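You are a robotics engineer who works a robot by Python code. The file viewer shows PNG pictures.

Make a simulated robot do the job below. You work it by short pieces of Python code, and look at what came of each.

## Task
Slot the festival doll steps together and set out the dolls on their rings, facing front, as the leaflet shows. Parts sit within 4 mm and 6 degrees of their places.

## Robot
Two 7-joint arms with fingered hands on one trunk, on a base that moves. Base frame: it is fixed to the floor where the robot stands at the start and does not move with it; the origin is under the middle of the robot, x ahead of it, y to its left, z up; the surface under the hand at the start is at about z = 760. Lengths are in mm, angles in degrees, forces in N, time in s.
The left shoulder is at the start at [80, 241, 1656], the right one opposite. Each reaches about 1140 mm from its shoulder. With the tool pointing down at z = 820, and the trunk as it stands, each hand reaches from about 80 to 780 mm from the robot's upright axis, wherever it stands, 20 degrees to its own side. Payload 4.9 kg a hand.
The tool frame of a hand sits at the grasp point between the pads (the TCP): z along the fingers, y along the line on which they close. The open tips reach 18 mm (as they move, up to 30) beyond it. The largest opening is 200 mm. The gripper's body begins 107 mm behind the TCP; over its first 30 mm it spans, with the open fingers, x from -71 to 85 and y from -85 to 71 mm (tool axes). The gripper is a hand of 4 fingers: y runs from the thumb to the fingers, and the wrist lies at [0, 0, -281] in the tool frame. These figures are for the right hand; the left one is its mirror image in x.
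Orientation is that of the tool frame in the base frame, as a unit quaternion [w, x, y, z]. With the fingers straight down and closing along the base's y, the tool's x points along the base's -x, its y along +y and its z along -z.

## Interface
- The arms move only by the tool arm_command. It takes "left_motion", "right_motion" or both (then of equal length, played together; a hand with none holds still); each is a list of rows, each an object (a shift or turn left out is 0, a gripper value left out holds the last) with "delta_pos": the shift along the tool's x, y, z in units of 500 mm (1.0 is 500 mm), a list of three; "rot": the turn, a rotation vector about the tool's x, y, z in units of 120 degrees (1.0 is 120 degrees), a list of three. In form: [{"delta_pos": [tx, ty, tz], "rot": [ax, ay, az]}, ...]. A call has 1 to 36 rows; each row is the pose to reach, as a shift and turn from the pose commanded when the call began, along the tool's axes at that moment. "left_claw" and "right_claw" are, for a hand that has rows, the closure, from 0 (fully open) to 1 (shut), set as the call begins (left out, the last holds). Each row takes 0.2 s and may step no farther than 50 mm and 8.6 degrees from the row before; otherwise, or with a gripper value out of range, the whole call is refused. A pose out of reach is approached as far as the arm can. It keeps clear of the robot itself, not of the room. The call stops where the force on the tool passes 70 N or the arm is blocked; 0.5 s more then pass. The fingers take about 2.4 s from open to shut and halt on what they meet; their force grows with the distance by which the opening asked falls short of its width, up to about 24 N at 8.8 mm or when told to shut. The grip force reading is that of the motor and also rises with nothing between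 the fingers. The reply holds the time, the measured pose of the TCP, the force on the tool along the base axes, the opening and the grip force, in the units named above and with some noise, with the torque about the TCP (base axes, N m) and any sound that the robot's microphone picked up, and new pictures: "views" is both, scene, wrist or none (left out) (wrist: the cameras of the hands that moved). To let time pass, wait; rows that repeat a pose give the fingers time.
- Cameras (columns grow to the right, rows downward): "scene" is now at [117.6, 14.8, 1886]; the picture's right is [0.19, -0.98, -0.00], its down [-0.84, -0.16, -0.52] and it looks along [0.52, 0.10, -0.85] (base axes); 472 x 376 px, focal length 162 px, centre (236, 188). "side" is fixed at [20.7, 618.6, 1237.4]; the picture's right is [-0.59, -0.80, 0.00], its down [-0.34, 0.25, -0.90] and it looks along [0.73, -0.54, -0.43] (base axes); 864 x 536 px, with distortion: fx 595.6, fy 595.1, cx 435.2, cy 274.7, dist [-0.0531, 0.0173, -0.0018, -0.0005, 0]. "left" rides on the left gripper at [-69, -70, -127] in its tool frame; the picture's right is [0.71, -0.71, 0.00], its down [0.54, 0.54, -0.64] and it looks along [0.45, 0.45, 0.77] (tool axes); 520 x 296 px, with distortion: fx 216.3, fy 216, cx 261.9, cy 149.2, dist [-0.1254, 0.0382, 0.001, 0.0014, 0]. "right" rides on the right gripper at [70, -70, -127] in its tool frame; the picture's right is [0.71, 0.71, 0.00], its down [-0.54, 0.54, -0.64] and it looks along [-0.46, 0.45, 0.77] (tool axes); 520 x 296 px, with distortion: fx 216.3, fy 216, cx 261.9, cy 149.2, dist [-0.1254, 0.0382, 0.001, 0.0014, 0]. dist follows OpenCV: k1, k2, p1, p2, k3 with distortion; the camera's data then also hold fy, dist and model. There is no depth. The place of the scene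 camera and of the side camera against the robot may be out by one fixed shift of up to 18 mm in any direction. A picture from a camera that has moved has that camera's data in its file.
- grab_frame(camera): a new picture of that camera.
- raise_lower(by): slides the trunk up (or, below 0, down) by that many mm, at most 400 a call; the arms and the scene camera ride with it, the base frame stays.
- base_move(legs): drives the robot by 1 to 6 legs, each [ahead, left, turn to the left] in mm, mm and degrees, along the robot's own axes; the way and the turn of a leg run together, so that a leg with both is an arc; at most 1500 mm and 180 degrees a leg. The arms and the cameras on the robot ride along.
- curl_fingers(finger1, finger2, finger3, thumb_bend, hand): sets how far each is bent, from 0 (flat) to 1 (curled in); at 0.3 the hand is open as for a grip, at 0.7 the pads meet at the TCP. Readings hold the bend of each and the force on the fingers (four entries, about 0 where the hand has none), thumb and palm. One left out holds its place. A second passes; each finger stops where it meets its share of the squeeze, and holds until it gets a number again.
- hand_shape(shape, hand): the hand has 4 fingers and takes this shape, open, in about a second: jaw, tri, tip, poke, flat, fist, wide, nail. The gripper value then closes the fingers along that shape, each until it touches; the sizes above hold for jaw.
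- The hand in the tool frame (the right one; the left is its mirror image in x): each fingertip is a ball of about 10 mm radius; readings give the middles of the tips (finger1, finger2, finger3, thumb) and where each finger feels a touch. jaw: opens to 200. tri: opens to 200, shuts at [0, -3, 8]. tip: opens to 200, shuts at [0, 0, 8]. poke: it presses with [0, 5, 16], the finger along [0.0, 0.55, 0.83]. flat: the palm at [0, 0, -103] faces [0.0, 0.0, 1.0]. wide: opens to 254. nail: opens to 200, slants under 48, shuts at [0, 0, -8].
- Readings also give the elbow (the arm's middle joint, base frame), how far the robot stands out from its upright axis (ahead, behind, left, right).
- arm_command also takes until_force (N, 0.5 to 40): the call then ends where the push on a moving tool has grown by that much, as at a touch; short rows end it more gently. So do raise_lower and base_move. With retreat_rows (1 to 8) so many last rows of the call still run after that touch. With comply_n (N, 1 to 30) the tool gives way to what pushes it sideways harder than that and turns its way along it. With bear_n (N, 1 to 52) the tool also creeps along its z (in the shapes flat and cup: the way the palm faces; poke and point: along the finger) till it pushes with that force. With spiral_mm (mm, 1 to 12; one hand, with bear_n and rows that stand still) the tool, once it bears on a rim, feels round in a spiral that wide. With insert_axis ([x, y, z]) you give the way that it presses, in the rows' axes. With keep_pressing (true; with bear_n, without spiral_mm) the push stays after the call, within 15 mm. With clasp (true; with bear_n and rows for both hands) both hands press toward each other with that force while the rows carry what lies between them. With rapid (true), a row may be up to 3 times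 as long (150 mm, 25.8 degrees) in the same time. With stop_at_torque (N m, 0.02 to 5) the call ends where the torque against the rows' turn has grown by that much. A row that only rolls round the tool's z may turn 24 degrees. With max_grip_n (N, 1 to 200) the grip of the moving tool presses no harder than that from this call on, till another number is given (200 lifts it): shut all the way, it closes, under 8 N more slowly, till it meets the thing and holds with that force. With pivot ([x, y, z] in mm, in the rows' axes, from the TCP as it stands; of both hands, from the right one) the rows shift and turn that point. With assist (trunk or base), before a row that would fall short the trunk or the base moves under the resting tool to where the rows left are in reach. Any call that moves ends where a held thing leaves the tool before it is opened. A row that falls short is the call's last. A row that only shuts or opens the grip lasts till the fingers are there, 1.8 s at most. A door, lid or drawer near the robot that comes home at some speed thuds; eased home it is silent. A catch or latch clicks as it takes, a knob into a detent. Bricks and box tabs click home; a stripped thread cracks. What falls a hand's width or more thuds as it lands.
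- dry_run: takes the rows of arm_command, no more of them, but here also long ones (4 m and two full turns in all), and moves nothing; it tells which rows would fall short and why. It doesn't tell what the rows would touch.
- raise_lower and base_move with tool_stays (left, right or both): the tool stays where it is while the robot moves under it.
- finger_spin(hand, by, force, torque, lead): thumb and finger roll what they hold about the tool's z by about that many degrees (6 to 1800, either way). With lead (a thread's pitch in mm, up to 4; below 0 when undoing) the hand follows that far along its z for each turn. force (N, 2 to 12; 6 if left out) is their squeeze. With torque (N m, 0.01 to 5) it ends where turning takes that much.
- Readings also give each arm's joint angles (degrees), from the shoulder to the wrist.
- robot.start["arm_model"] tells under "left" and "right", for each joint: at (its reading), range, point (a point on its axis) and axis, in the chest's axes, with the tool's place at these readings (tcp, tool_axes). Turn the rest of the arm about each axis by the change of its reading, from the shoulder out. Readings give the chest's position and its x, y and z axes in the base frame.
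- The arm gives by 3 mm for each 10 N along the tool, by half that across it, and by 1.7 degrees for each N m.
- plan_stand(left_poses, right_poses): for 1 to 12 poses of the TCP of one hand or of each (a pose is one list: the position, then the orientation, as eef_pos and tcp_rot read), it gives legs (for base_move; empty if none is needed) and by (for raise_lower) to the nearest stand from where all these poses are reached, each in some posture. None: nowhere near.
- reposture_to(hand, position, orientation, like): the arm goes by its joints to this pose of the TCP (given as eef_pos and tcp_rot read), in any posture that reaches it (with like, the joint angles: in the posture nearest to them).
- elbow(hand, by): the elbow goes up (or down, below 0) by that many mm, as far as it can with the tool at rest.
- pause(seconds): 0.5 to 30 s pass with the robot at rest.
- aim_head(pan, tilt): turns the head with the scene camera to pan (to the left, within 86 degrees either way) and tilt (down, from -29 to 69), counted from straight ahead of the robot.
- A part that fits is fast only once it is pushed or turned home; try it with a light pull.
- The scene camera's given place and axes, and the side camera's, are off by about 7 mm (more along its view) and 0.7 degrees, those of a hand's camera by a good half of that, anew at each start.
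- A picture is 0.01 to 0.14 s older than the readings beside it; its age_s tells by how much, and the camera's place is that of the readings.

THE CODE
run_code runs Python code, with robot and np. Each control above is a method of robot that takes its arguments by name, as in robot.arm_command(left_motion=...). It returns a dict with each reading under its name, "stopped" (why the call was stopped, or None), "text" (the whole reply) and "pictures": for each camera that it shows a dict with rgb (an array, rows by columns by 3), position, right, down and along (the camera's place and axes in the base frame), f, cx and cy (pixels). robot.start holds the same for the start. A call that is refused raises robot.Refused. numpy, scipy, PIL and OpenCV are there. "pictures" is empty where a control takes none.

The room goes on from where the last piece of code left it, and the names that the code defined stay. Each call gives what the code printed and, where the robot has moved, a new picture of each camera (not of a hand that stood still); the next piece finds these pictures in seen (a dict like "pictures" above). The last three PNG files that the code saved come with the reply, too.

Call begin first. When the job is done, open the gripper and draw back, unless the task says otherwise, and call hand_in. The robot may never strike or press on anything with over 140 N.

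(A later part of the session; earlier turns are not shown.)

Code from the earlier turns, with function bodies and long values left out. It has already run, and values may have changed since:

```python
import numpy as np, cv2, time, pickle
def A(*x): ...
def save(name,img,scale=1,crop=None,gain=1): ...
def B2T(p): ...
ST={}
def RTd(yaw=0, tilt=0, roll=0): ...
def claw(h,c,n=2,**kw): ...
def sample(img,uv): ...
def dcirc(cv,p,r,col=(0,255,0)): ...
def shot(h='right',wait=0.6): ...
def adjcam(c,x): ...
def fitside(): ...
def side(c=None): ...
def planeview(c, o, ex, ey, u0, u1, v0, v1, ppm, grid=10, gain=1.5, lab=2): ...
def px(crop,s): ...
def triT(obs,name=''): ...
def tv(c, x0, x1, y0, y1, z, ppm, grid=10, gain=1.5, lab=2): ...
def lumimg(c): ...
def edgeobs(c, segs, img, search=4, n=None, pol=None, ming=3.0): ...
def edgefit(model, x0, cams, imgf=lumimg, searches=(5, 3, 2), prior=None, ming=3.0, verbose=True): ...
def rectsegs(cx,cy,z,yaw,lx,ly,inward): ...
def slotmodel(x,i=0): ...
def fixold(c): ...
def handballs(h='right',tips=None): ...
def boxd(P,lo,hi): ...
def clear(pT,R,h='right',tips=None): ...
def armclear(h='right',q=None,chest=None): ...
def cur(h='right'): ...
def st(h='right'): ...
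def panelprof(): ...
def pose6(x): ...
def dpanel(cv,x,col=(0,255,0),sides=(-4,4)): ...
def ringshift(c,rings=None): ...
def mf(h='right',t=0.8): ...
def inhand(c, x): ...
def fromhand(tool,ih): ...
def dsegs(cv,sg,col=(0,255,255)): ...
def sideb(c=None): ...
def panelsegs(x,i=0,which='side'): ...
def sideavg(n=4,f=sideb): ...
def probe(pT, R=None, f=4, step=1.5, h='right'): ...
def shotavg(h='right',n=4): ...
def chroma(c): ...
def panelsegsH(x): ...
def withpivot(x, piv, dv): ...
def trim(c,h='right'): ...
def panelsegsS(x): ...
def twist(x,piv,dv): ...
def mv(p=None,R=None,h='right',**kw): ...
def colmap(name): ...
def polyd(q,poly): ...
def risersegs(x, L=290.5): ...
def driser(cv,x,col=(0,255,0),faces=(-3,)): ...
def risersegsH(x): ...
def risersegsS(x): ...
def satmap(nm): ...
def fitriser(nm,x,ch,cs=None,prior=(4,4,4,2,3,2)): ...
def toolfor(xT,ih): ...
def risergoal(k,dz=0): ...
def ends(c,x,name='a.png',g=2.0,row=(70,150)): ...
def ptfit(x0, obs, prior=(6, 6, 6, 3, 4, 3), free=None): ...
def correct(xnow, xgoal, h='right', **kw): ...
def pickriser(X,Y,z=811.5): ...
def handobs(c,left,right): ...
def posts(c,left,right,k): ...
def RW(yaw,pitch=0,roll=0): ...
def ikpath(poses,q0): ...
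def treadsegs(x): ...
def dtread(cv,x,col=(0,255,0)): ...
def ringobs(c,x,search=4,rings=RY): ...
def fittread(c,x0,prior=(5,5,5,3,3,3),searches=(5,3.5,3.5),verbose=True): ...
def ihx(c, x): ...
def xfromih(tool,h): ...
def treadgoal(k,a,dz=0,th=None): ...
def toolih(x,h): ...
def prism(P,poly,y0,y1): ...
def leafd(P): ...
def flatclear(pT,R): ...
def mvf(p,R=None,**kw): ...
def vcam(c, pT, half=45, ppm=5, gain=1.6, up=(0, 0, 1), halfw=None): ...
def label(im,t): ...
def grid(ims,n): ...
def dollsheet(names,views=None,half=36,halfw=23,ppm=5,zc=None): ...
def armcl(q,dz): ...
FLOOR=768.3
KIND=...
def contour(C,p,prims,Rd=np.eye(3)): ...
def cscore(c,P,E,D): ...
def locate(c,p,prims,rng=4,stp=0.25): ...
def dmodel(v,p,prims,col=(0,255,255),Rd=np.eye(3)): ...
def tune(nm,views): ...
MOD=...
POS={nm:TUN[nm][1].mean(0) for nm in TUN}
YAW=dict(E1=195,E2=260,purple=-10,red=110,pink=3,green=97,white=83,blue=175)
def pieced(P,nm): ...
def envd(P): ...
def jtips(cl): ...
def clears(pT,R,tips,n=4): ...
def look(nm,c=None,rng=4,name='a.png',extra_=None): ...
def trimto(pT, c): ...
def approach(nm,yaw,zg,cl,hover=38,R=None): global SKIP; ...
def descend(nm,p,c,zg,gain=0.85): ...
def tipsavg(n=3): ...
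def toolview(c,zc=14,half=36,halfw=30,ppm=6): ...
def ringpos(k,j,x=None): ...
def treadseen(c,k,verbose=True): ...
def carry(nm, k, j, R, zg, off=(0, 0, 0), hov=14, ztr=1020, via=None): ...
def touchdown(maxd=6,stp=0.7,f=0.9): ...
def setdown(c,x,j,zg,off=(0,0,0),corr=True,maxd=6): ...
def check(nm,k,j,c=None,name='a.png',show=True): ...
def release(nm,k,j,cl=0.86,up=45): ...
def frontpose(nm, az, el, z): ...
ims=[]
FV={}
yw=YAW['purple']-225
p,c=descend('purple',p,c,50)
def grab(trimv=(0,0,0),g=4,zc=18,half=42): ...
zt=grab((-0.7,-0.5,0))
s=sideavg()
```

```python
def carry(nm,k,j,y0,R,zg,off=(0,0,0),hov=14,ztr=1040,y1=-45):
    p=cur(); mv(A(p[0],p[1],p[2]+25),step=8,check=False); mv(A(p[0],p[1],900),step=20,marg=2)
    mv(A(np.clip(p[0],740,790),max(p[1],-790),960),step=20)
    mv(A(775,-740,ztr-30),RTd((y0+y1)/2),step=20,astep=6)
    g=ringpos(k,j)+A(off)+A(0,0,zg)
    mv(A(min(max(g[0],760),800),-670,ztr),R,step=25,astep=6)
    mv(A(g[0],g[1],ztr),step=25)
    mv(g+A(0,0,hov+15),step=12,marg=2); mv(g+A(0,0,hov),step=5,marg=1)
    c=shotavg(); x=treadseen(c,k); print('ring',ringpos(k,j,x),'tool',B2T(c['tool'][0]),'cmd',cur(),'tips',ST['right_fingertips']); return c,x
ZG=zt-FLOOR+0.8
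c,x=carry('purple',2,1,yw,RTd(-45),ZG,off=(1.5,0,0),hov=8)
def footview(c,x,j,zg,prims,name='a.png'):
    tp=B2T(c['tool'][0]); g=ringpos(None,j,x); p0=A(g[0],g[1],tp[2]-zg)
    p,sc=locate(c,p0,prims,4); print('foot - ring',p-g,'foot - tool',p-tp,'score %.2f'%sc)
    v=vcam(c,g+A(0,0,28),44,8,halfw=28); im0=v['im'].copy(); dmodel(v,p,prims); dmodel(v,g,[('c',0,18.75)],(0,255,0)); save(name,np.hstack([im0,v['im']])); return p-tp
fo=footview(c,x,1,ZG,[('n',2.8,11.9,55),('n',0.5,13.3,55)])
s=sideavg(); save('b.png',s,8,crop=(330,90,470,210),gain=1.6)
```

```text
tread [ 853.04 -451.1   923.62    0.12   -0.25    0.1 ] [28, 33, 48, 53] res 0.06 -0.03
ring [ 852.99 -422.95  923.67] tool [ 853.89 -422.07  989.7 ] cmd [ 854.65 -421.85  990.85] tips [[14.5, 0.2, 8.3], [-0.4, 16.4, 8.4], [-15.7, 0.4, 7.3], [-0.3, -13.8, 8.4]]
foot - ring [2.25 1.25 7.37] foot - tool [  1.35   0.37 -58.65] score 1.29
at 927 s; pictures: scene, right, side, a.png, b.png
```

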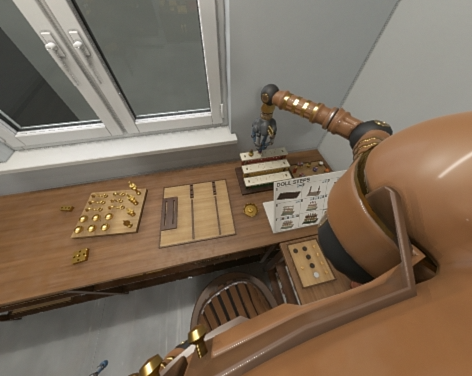

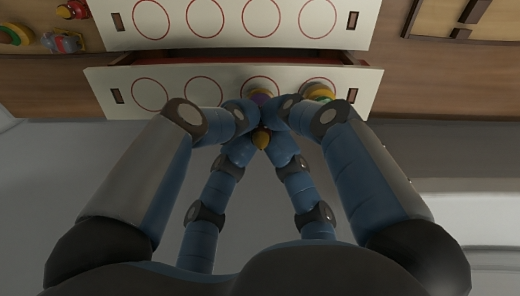

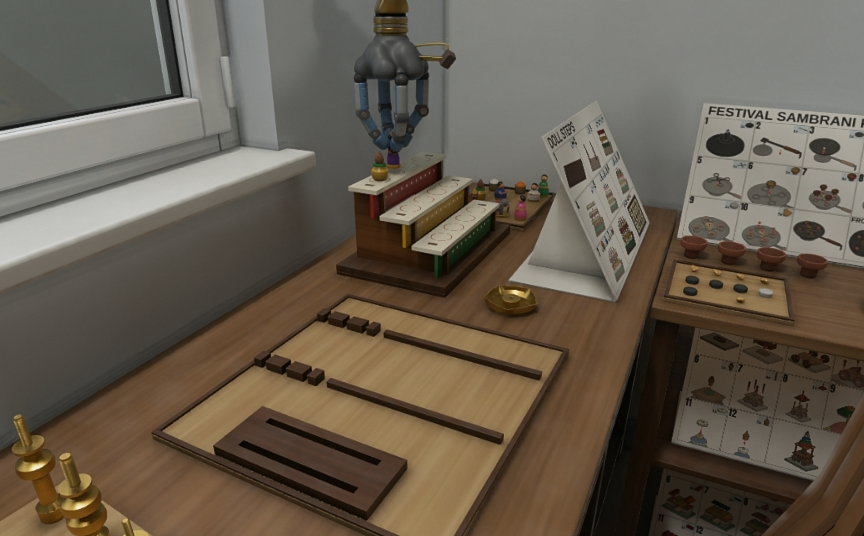

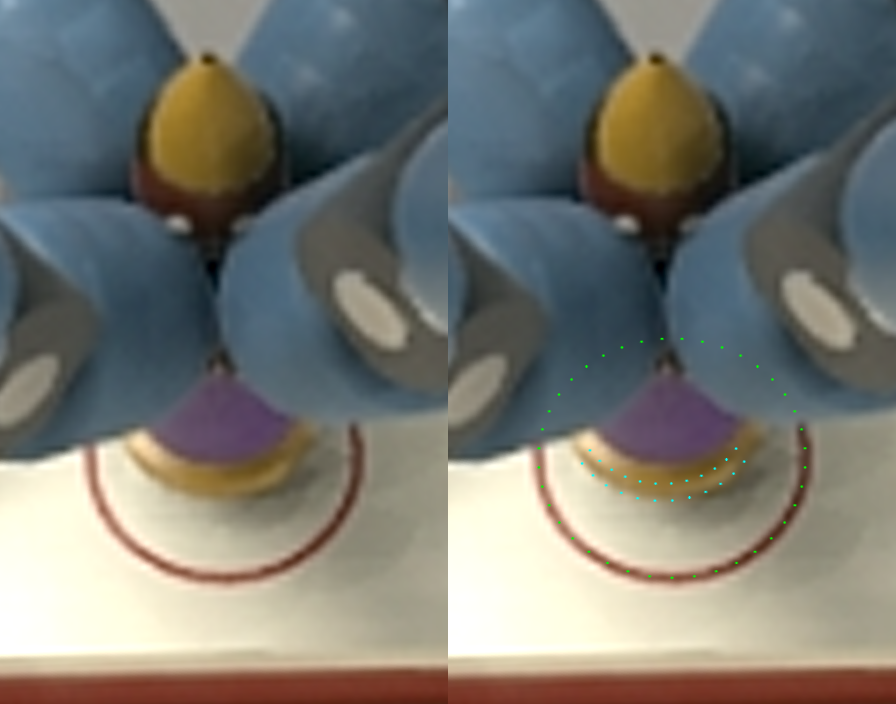

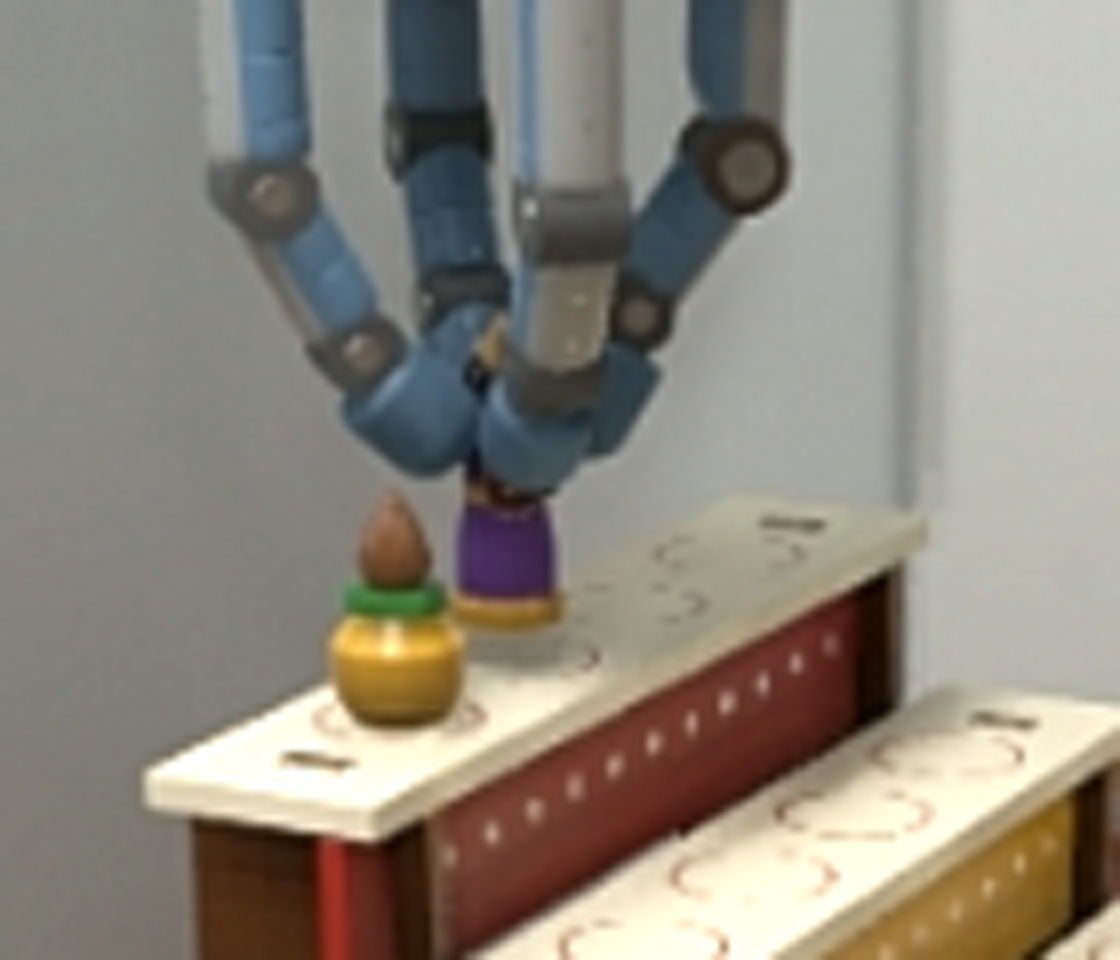

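```python
setdown(c,x,1,ZG,off=(-0.3,-0.4,0))
c=shotavg(); x=treadseen(c,2); zg=B2T(c['tool'][0])[2]-ringpos(2,1,x)[2]; print('zg',zg,ZG)
fo=footview(c,x,1,zg,[('n',3.5,11.5,55),('n',0.3,13.3,55)])
s=sideavg(); save('b.png',s,8,crop=(330,90,470,210),gain=1.6)
```

```text
probe free [ 852.28 -423.83  985.7 ] F [ 0.67 -0.24 -0.8 ] tq [ 0.02 -0.01 -0.02] []
NO touch [np.float64(0.6), np.float64(0.2), np.float64(0.1), np.float64(0.3), np.float64(0.0), np.float64(0.0), np.float64(0.1), np.float64(0.3), np.float64(0.2)]
tread [ 852.81 -451.13  923.82    0.13   -0.3     0.12] [26, 26, 30, 45] res 0.05 -0.0
zg 54.832277564660444 58.65355151447879
foot - ring [1.25 0.   0.  ] foot - tool [  1.43   0.32 -54.83] score 1.46
at 940 s; pictures: scene, right, side, a.png, b.png
```

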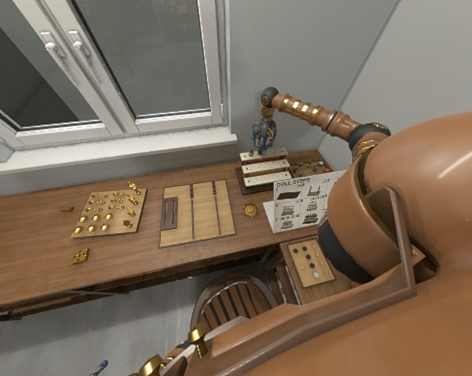

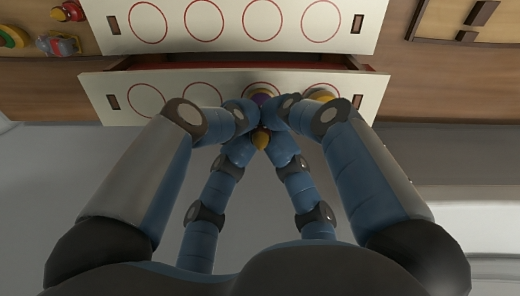

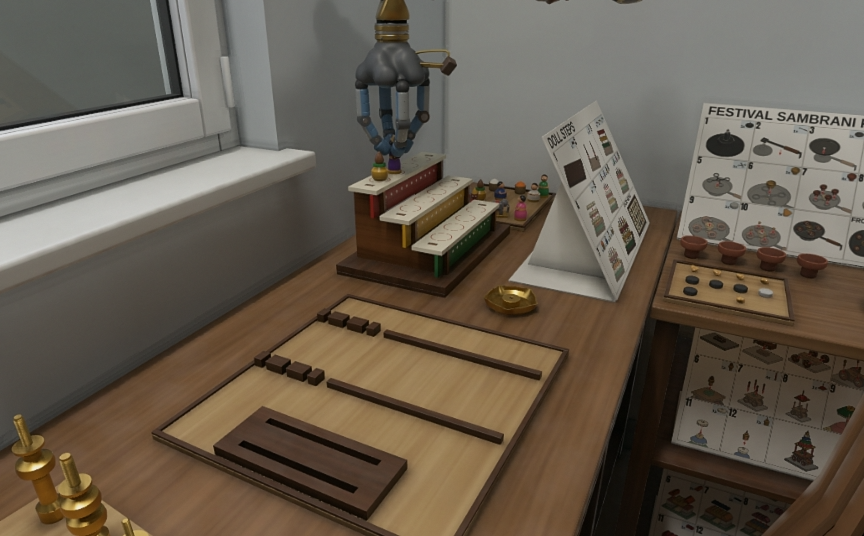

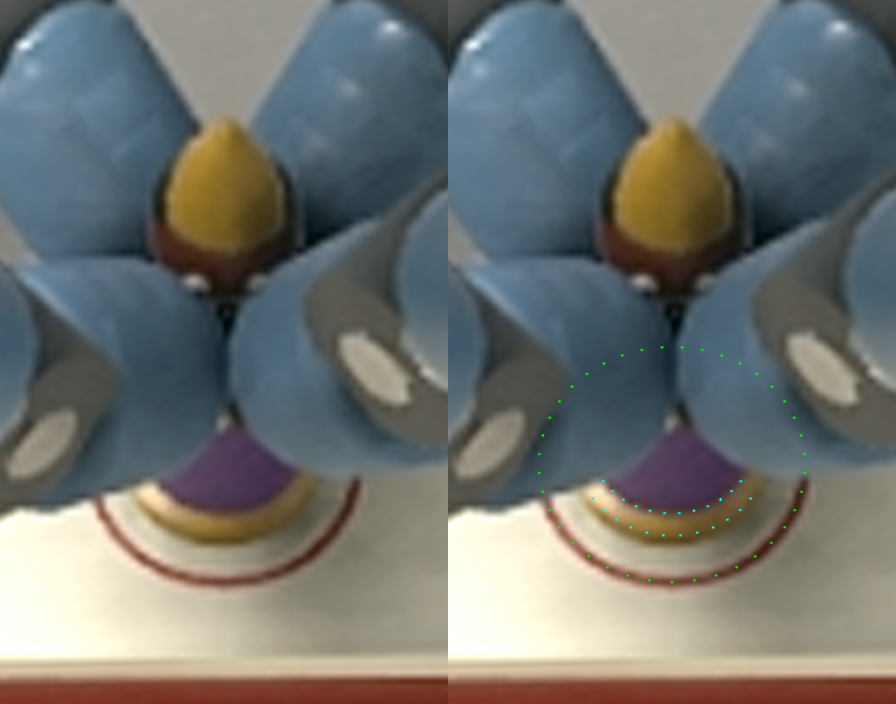

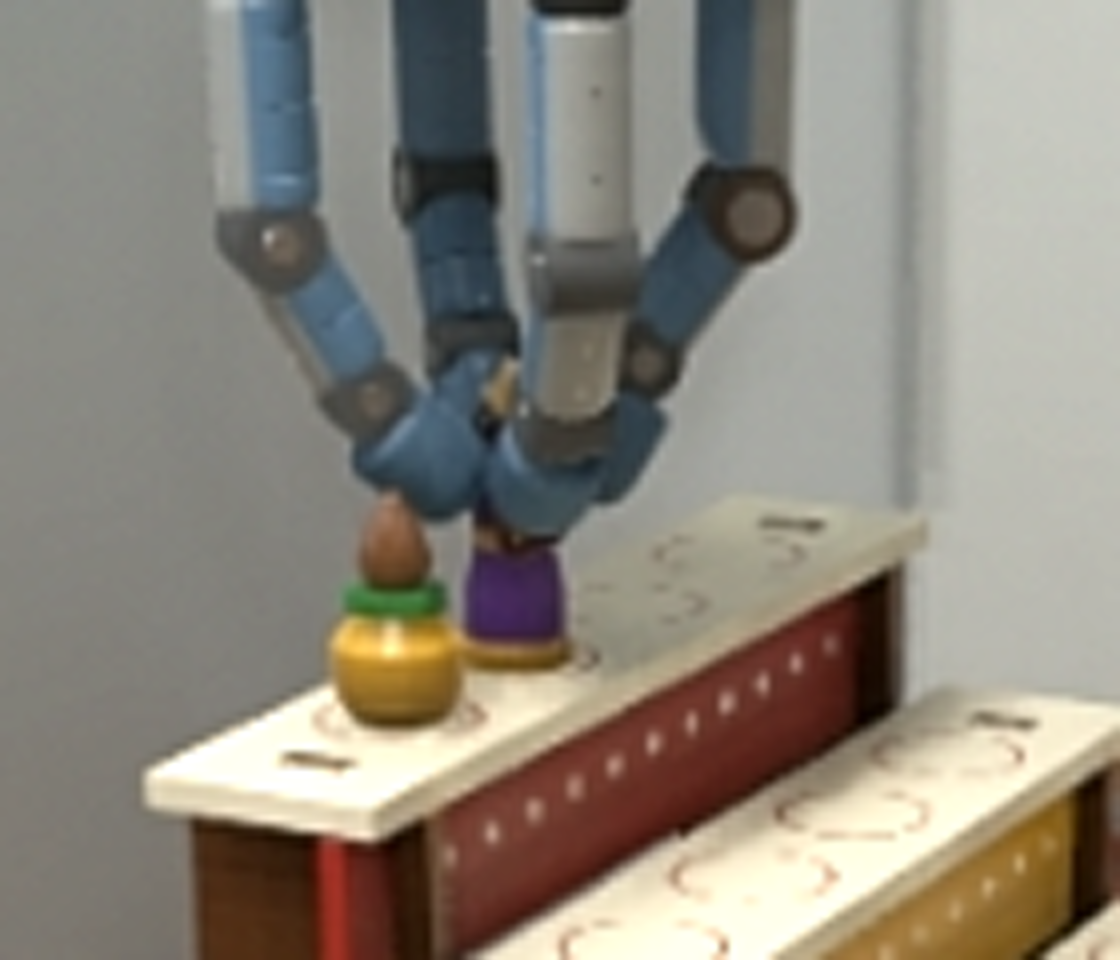

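```python
ok=touchdown(3,0.5)
c=shotavg(); x=treadseen(c,2); zg=B2T(c['tool'][0])[2]-ringpos(2,1,x)[2]; print('zg',zg,ZG)
fo=footview(c,x,1,zg,[('n',3.5,11.5,55),('n',0.3,13.3,55)])
```

```text
touch after 1.0 [np.float64(0.1), np.float64(2.2)] [0.63 0.31 2.16]
tread [ 853.8  -451.04  923.08    0.07   -0.29    0.02] [24, 26, 30, 45] res 0.06 -0.0
zg 54.09523387356103 58.65355151447879
foot - ring [ 1.5  -0.25  0.  ] foot - tool [  2.22  -0.18 -54.1 ] score 1.53
at 944 s; pictures: scene, side, a.png
```

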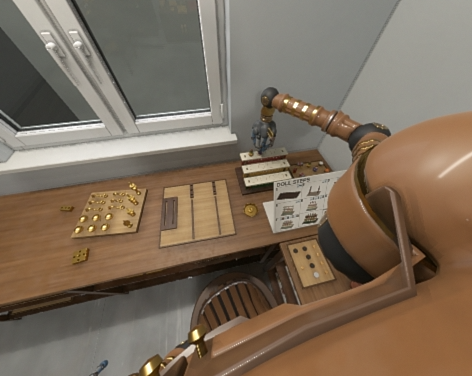

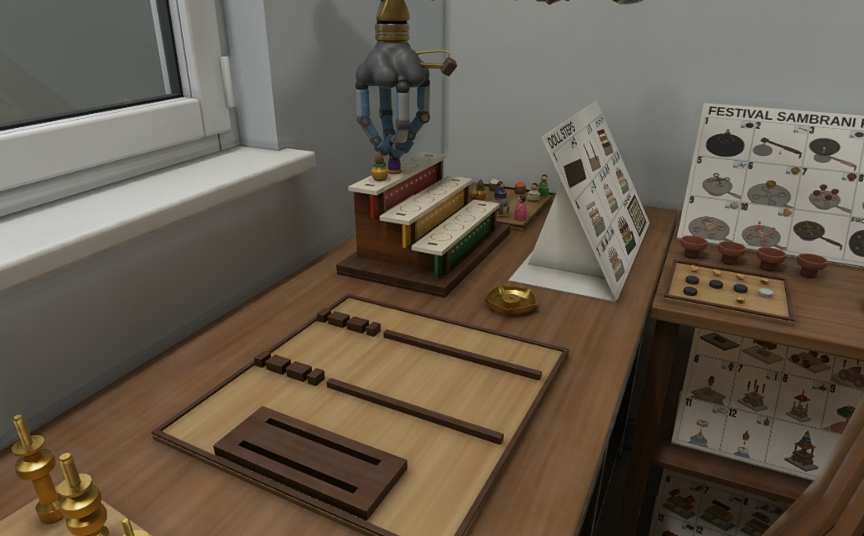

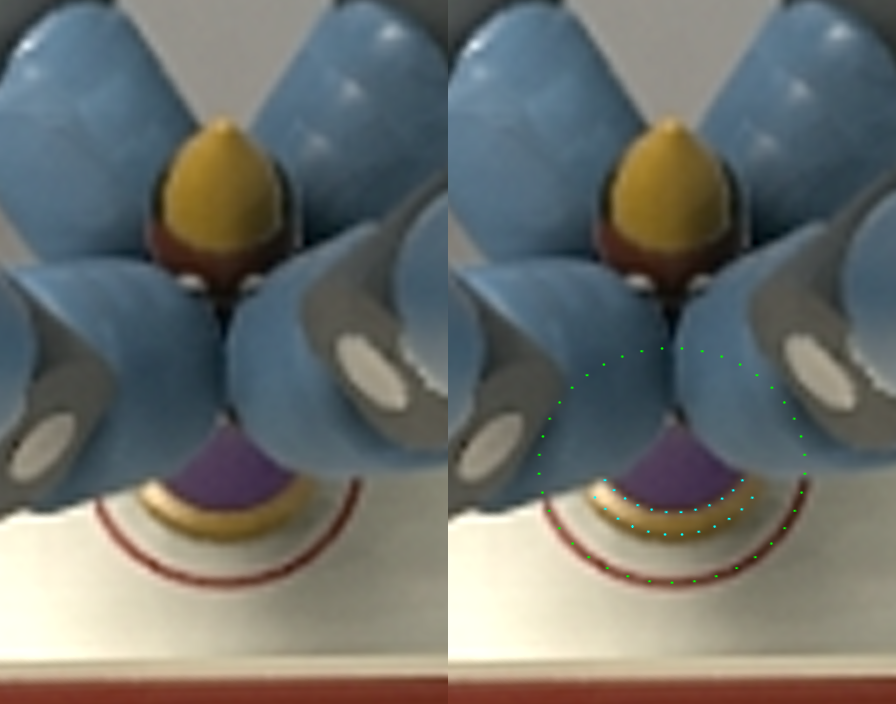

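```python
release('purple',2,1,up=40); SKIP=set()
claw('right',0.6,4,quiet=True)
def face(nm,k,j,c=None,zc=32,half=32):
    c=shotavg(n=8) if c is None else c
    x=treadseen(c,k,False); g=ringpos(k,j,x)
    if nm[0]!='E': p,sc=locate(c,g,MOD[KIND[nm]],5)
    else: p=g
    v=vcam(c,A(g[0],p[1],g[2]+zc),half,10,halfw=22,gain=1.7)
    print(nm,'off',(p-g)[:2],'cam az rel. tread %.1f el %.1f'%((v['az']-x[3])%360,v['el']))
    return label(v['im'],'%s az %.1f el %.1f'%(nm,(v['az']-x[3])%360,v['el']))
i1=face('purple',2,1)
mv(cur()+A(-45,0,0),step=15); mv(cur()+A(0,0,-25),step=12)
i2=face('purple',2,1)
save('a.png',np.hstack([i1,i2]))
```

```text
purple off [ 0.75 -0.25] cam az rel. tread 179.9 el 62.4
purple off [ 1.75 -0.25] cam az rel. tread 179.7 el 48.6
at 954 s; pictures: scene, right, side, a.png
```

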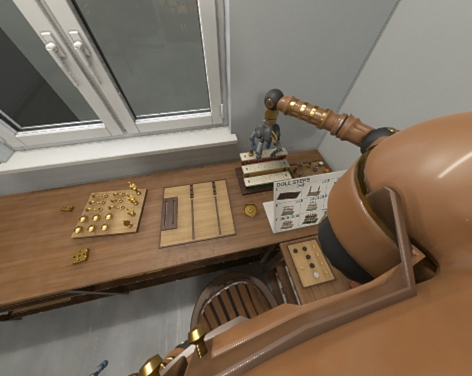

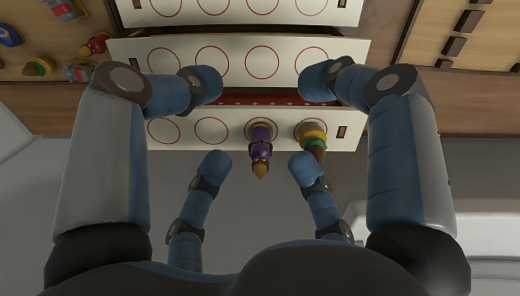

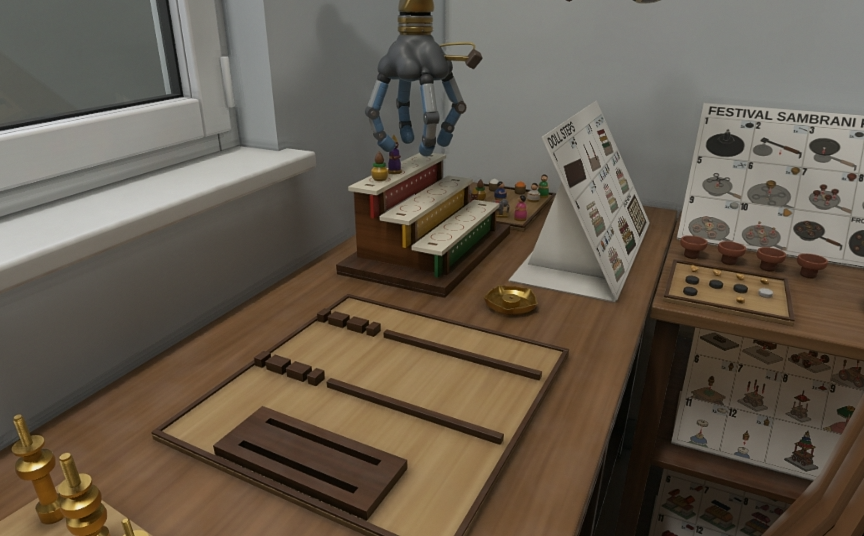

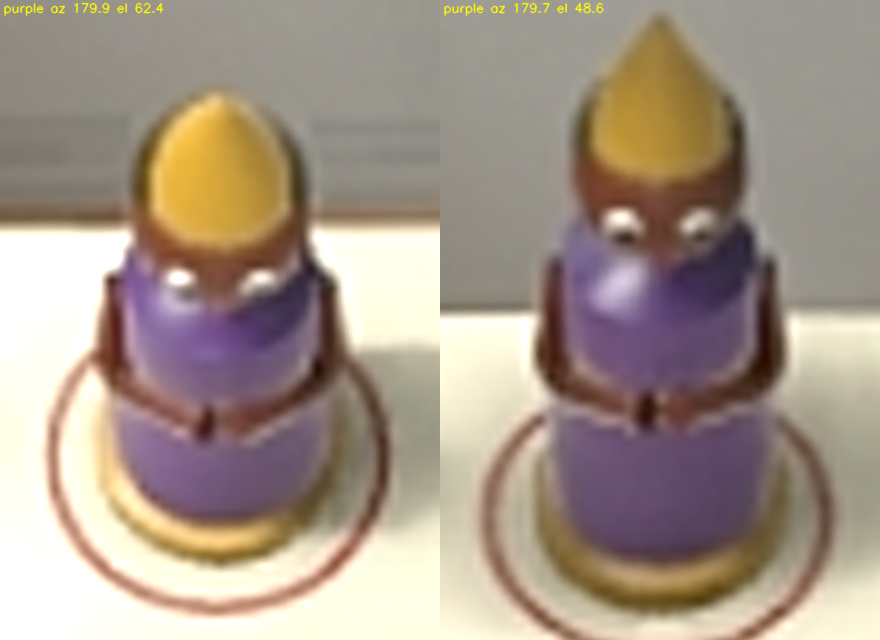

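```python
mv(cur()+A(0,0,50),step=15); claw('right',0.8,3,quiet=True)
mv(A(790,-680,1030),RTd(-115),step=25)
def frontviews(nm,azs,z,cl,el=63,zc=32,half=32,gain=2.0):
    ims=[]
    for az in azs:
        yw=az-225; p=frontpose(nm,az,el,z); print(p,clears(p,RTd(yw),jtips(cl)))
        if cur()[2]>z+45: mv(p+A(0,0,40),RTd(yw),step=20,marg=4)
        mv(p,RTd(yw),marg=4); c=shotavg(n=8); FV[(nm,az)]=c
        pp,sc=locate(c,POS[nm],MOD[KIND[nm]]); print('   ',pp,'%.2f'%sc)
        v=vcam(c,pp+A(0,0,zc),half,10,halfw=22,gain=gain); ims.append(label(v['im'],'az %.1f el %.1f'%(v['az'],v['el'])))
    return np.hstack(ims)
SKIP=set()
for az in(95,110,125): print(az,clears(frontpose('red',az,63,868),RTd(az-225),jtips(0.8)))
print(clears(POS['red']+A(0,0,58),RTd(-115),jtips(0.86),5))
```

```text
95 [('steps', 6.4), ('red', 22.2), ('E1', 46.5), ('E2', 47.9)]
110 [('steps', 0.6), ('red', 22.2), ('E1', 47.8), ('E2', 49.4)]
125 [('steps', 10.7), ('red', 22.2), ('E1', 48.3), ('E2', 52.3)]
[('steps', 3.0), ('red', 3.0), ('E1', 14.9), ('E2', 17.9), ('table', 42.6)]
at 959 s; pictures: scene, right, side
```

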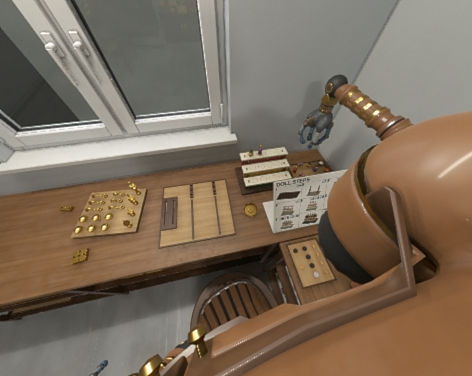

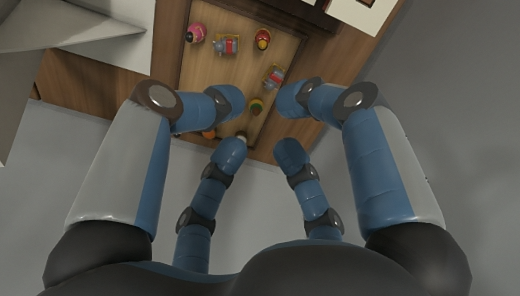

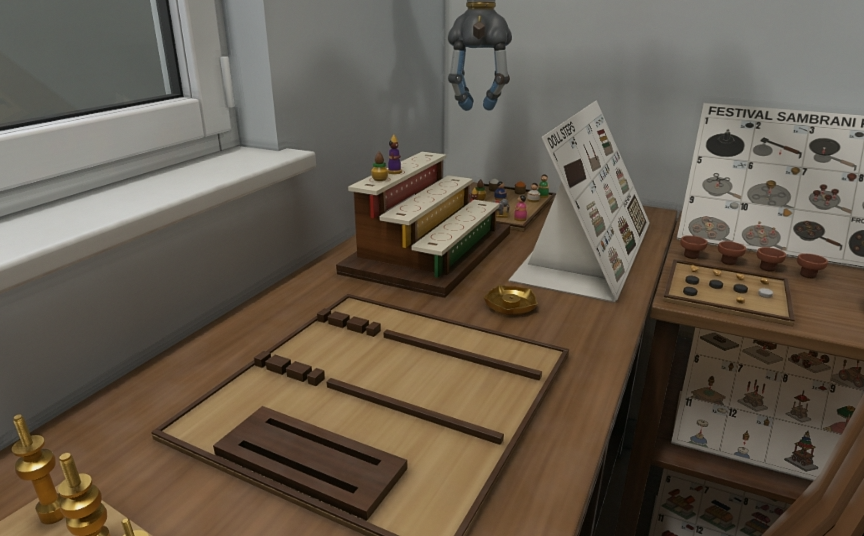

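```python
mv(A(790,-690,960),RTd(-130),step=20)
save('a.png',frontviews('red',(95,110,125),868,0.8,el=68))
```

```text
[ 788.39 -686.93  868.  ] [('red', 16.6), ('steps', 27.0), ('E2', 41.2), ('E1', 46.5)]
    [ 785.94 -669.72  768.3 ] 1.63
[ 793.37 -685.82  868.  ] [('steps', 16.6), ('red', 16.6), ('E2', 44.8), ('E1', 47.3)]
    [ 785.94 -667.72  768.3 ] 1.64
[ 797.89 -683.47  868.  ] [('steps', 13.1), ('red', 16.6), ('E2', 42.8), ('E1', 47.5)]
    [ 785.19 -668.47  768.3 ] 1.59
at 966 s; pictures: scene, right, side, a.png
```

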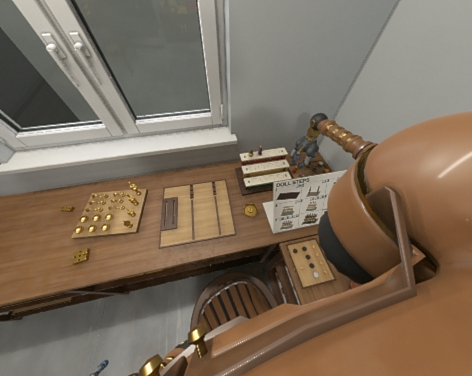

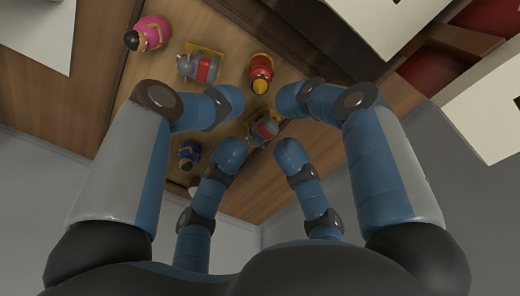

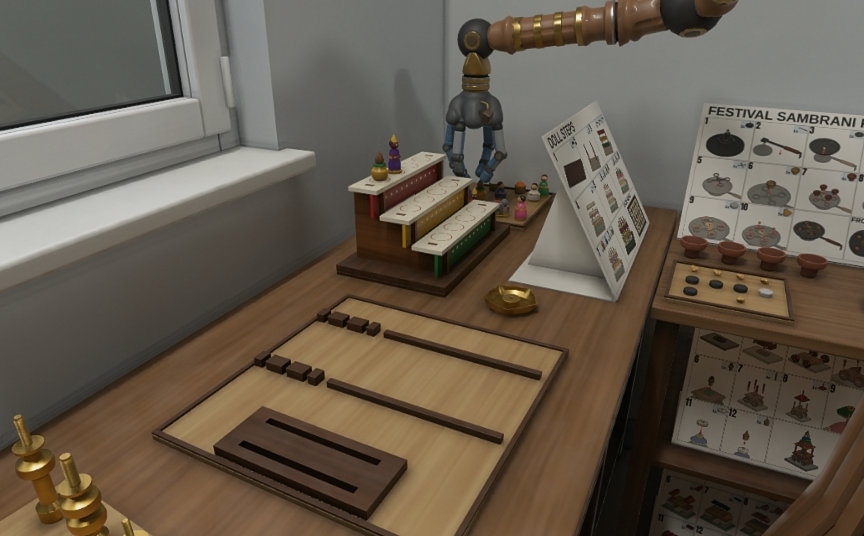

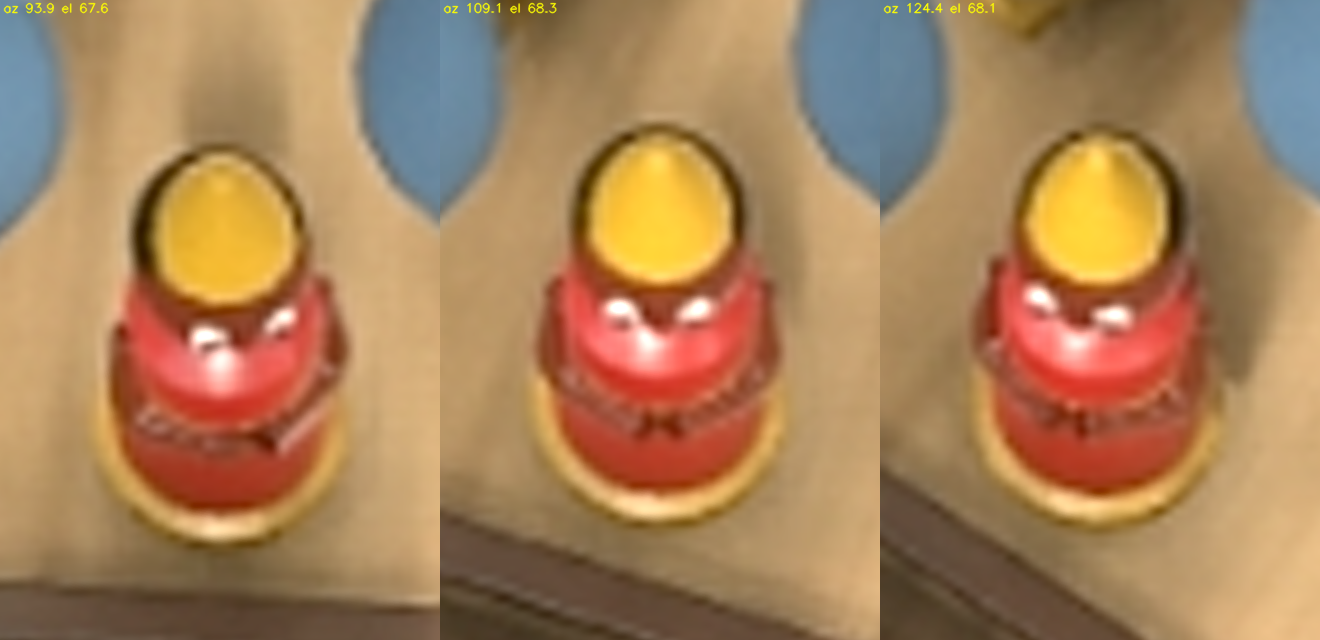

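```python
YAW['red']=108.7; POS['red']=A(786.0,-668.0,FLOOR); SKIP={'red'}
yw=-130; yp=yw+180.1-YAW['red']
print(clears(POS['red']+A(0,0,58),RTd(yw),jtips(0.86)),clears(ringpos(2,2)+A(0,0,55),RTd(yp),jtips(0.86)))
claw('right',0.86,3,quiet=True)
mv(cur(),RTd(yw),marg=4); mv(POS['red']+A(0,0,100),step=8,marg=4)
p,c=look('red',name='b.png'); p=(p+POS['red'])/2
p,c=descend('red',p,c,50.5)
```

```text
[('E1', 10.9), ('steps', 12.2), ('E2', 14.6), ('table', 42.6)] [('purple', 9.6), ('steps', 35.3), ('wall', 57.8), ('K2', 61.6)]
red at [ 786.  -667.   768.3] moved [0. 1. 0.] score 1.54 tool [ 786.05 -668.85  867.02]
probe free [ 784.85 -667.61  826.  ] F [ 0.45 -0.01 -0.5 ] tq [0.03 0.02 0.01] []
red at [ 786.25 -667.75  768.3 ] moved [ 0.25 -0.25  0.  ] score 1.30 tool [ 785.23 -667.91  826.17]
piece - tips centre [1.03 0.16 0.33] tips [[24.5, -0.4, 9.8], [0.1, 24.8, 7.8], [-24.2, -1.0, 8.0], [0.9, -23.2, 8.3]] [0.0, 0.1, 0.0, 0.0, 0.1, 0.0]
at 976 s; pictures: scene, right, side, b.png, a.png
```

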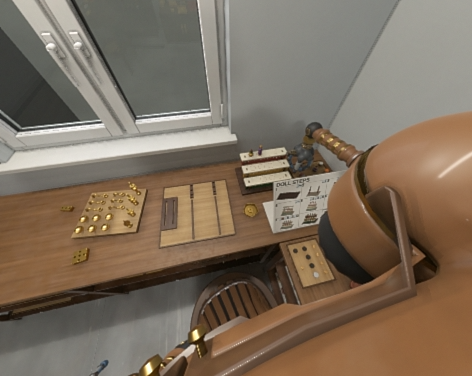

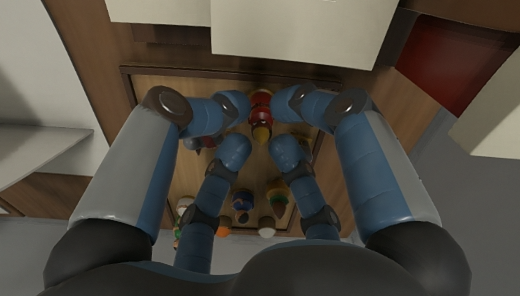

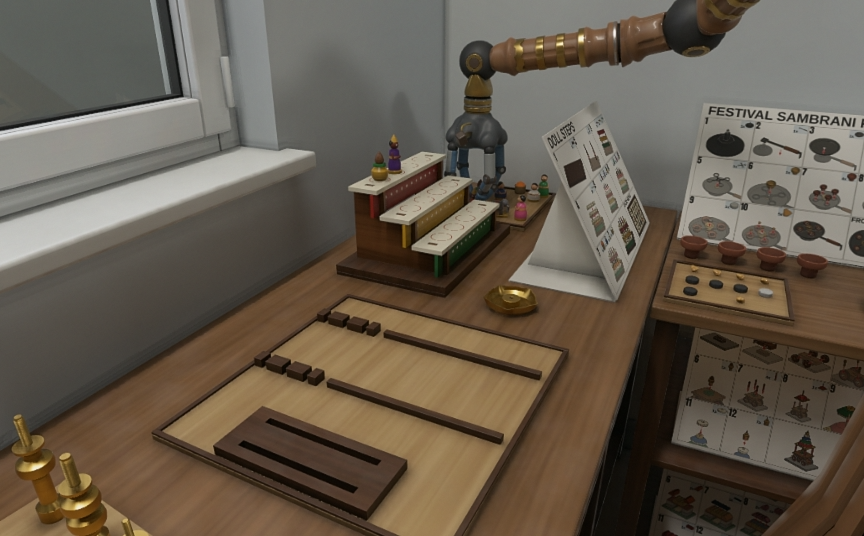

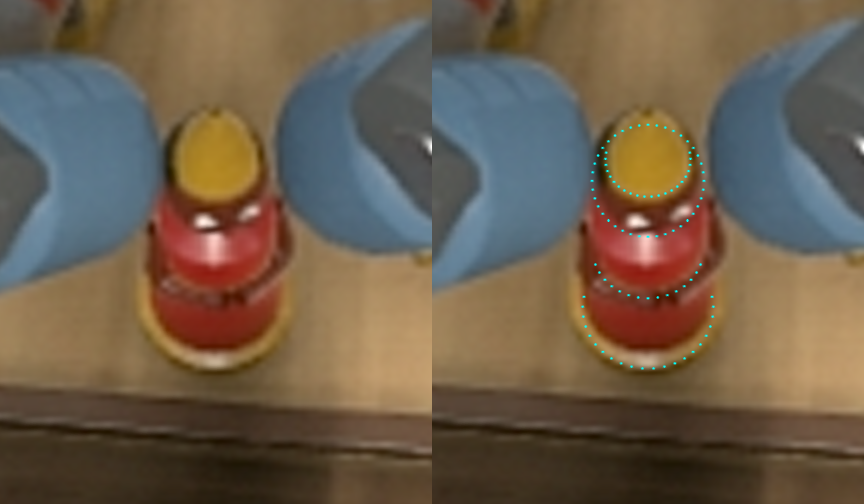

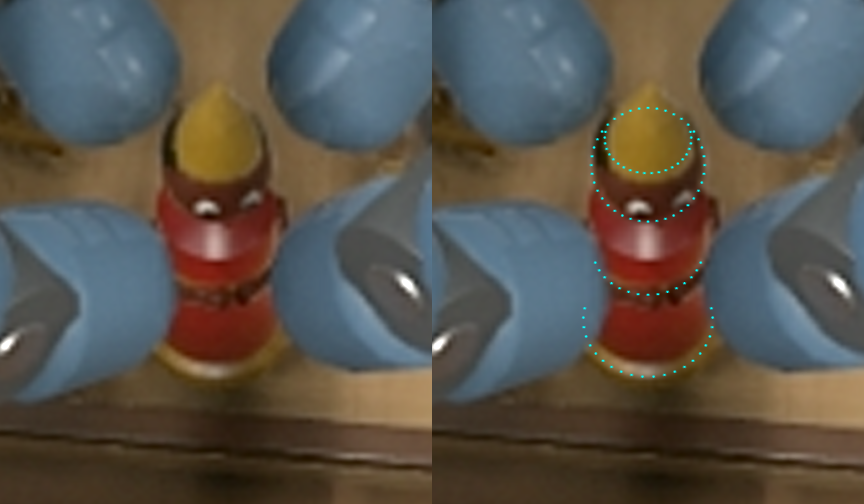

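```python
zt=grab((0.9,0.3,0.3))
```

```text
right t=979.3 T=[ 787.2  -668.07  827.3 ] F_T=[ 0.42 -0.91 -0.1 ] w=12.3 gf=3.5 J=[87.2, 63.6, -92.0, 73.7, 64.9, -81.0, 46.8] elbT=[ 377.38 -679.05 1190.5 ] stop=None
   cmd [ 786.85 -666.55  827.4 ] tips [[16.5, -0.4, 8.8], [-1.2, 17.8, 8.1], [-16.4, -0.3, 8.7], [-0.4, -15.7, 8.1]] ff [3.9, 3.6, 4.2, 0.0, 3.4, 0.0] tq [-0.   -0.02 -0.03] {'right_touch': [[8.9, -1.1, 9.2], [-0.6, 8.5, 8.1], [-8.3, 0.3, 7.7], [-0.3, -7.6, 7.4]]}
probe free [ 786.69 -667.34  840.3 ] F [-0.5 -0.3 -0.1] tq [-0.04  0.01  0.02] []
[[17.0, -0.3, 7.7], [-1.2, 17.8, 8.1], [-16.4, -0.3, 8.7], [0.5, -14.7, 8.0]] [3.8, 4.1, 4.0, 0.1, 3.7, 0.0] tool z at grip 826.6957810479812
at 982 s; pictures: scene, right, side, a.png
```

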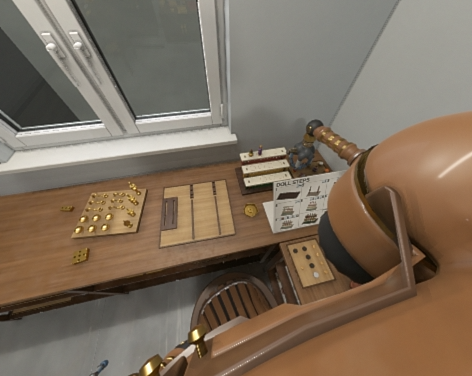

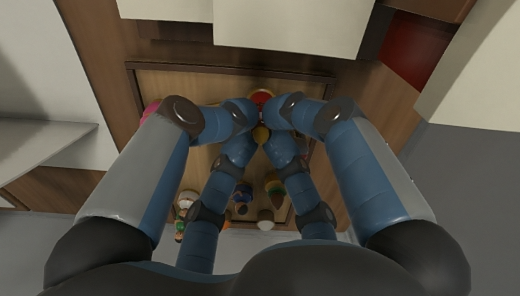

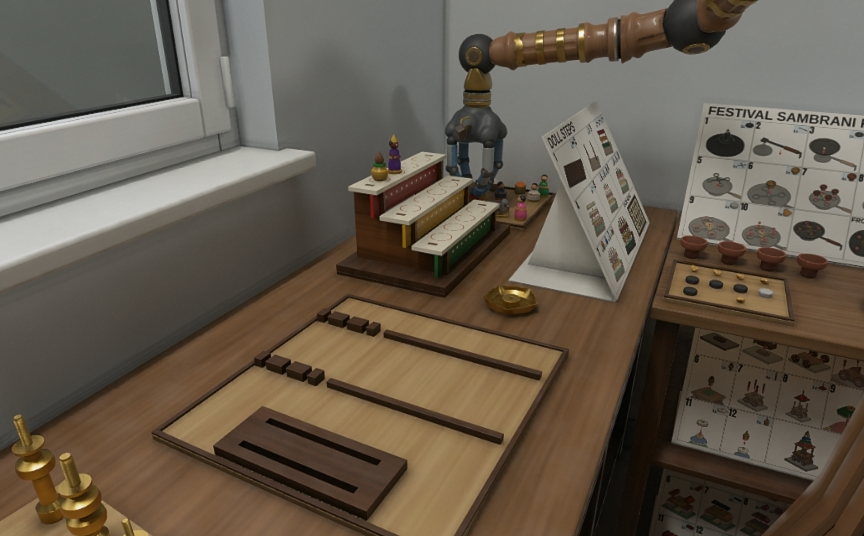

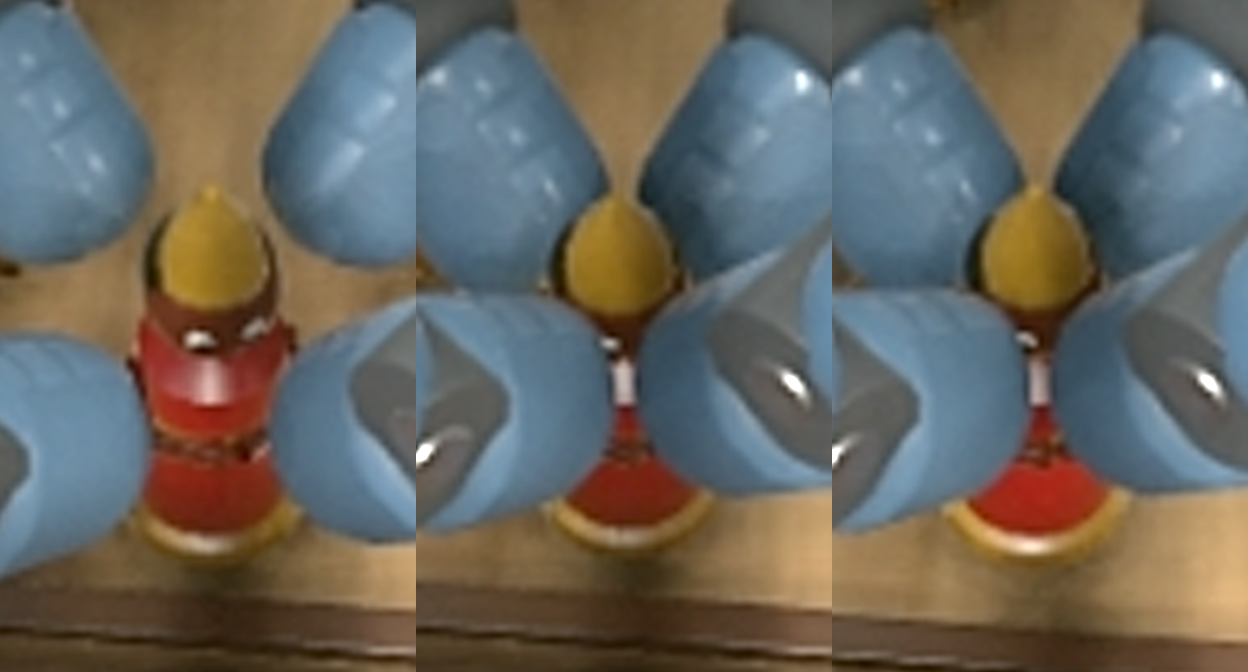

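```python
ZG=zt-FLOOR+0.5
c,x=carry('red',2,2,yw,RTd(yp),ZG,hov=10,y1=yp)
fo=footview(c,x,2,ZG,[('n',3.5,11.5,55),('n',0.3,14.0,55)],name='b.png')
assert np.abs(fo[:2]).max()<3
ok=setdown(c,x,2,ZG,off=(-fo[0]*0.5,-fo[1],0),maxd=9)
c=shotavg(); x=treadseen(c,2); zg=B2T(c['tool'][0])[2]-ringpos(2,2,x)[2]; print('zg',zg,ZG)
fo=footview(c,x,2,zg,[('n',3.5,11.5,55),('n',0.3,14.0,55)])
```

```text
tread [ 853.03 -449.98  923.77    0.14   -0.04   -0.02] [38, 36, 31, 24] res 0.05 -0.01
ring [ 853.1  -478.13  923.77] tool [ 851.98 -478.09  992.02] cmd [ 853.25 -478.15  993.1 ] tips [[17.1, 0.1, 8.6], [-1.2, 17.8, 8.1], [-16.0, -0.1, 8.6], [0.2, -15.9, 8.1]]
foot - ring [ 1.   -0.5   9.35] foot - tool [  2.11  -0.54 -58.9 ] score 1.39
probe free [ 853.34 -478.08  984.9 ] F [-0.22  0.01 -0.2 ] tq [0.01 0.04 0.01] []
touch after 5.6 [np.float64(0.1), np.float64(0.2), np.float64(0.1), np.float64(-0.3), np.float64(0.4), np.float64(0.9), np.float64(0.5), np.float64(3.1)] [ 0.01 -0.43  3.1 ]
tread [ 852.73 -450.45  924.      0.14   -0.02    0.05] [38, 35, 26, 18] res 0.05 -0.02
zg 56.726593996066185 58.895781047981245
foot - ring [-3.75  1.75  0.  ] foot - tool [ -3.69   1.84 -56.73] score 1.71
at 1005 s; pictures: scene, right, side, b.png, a.png
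```

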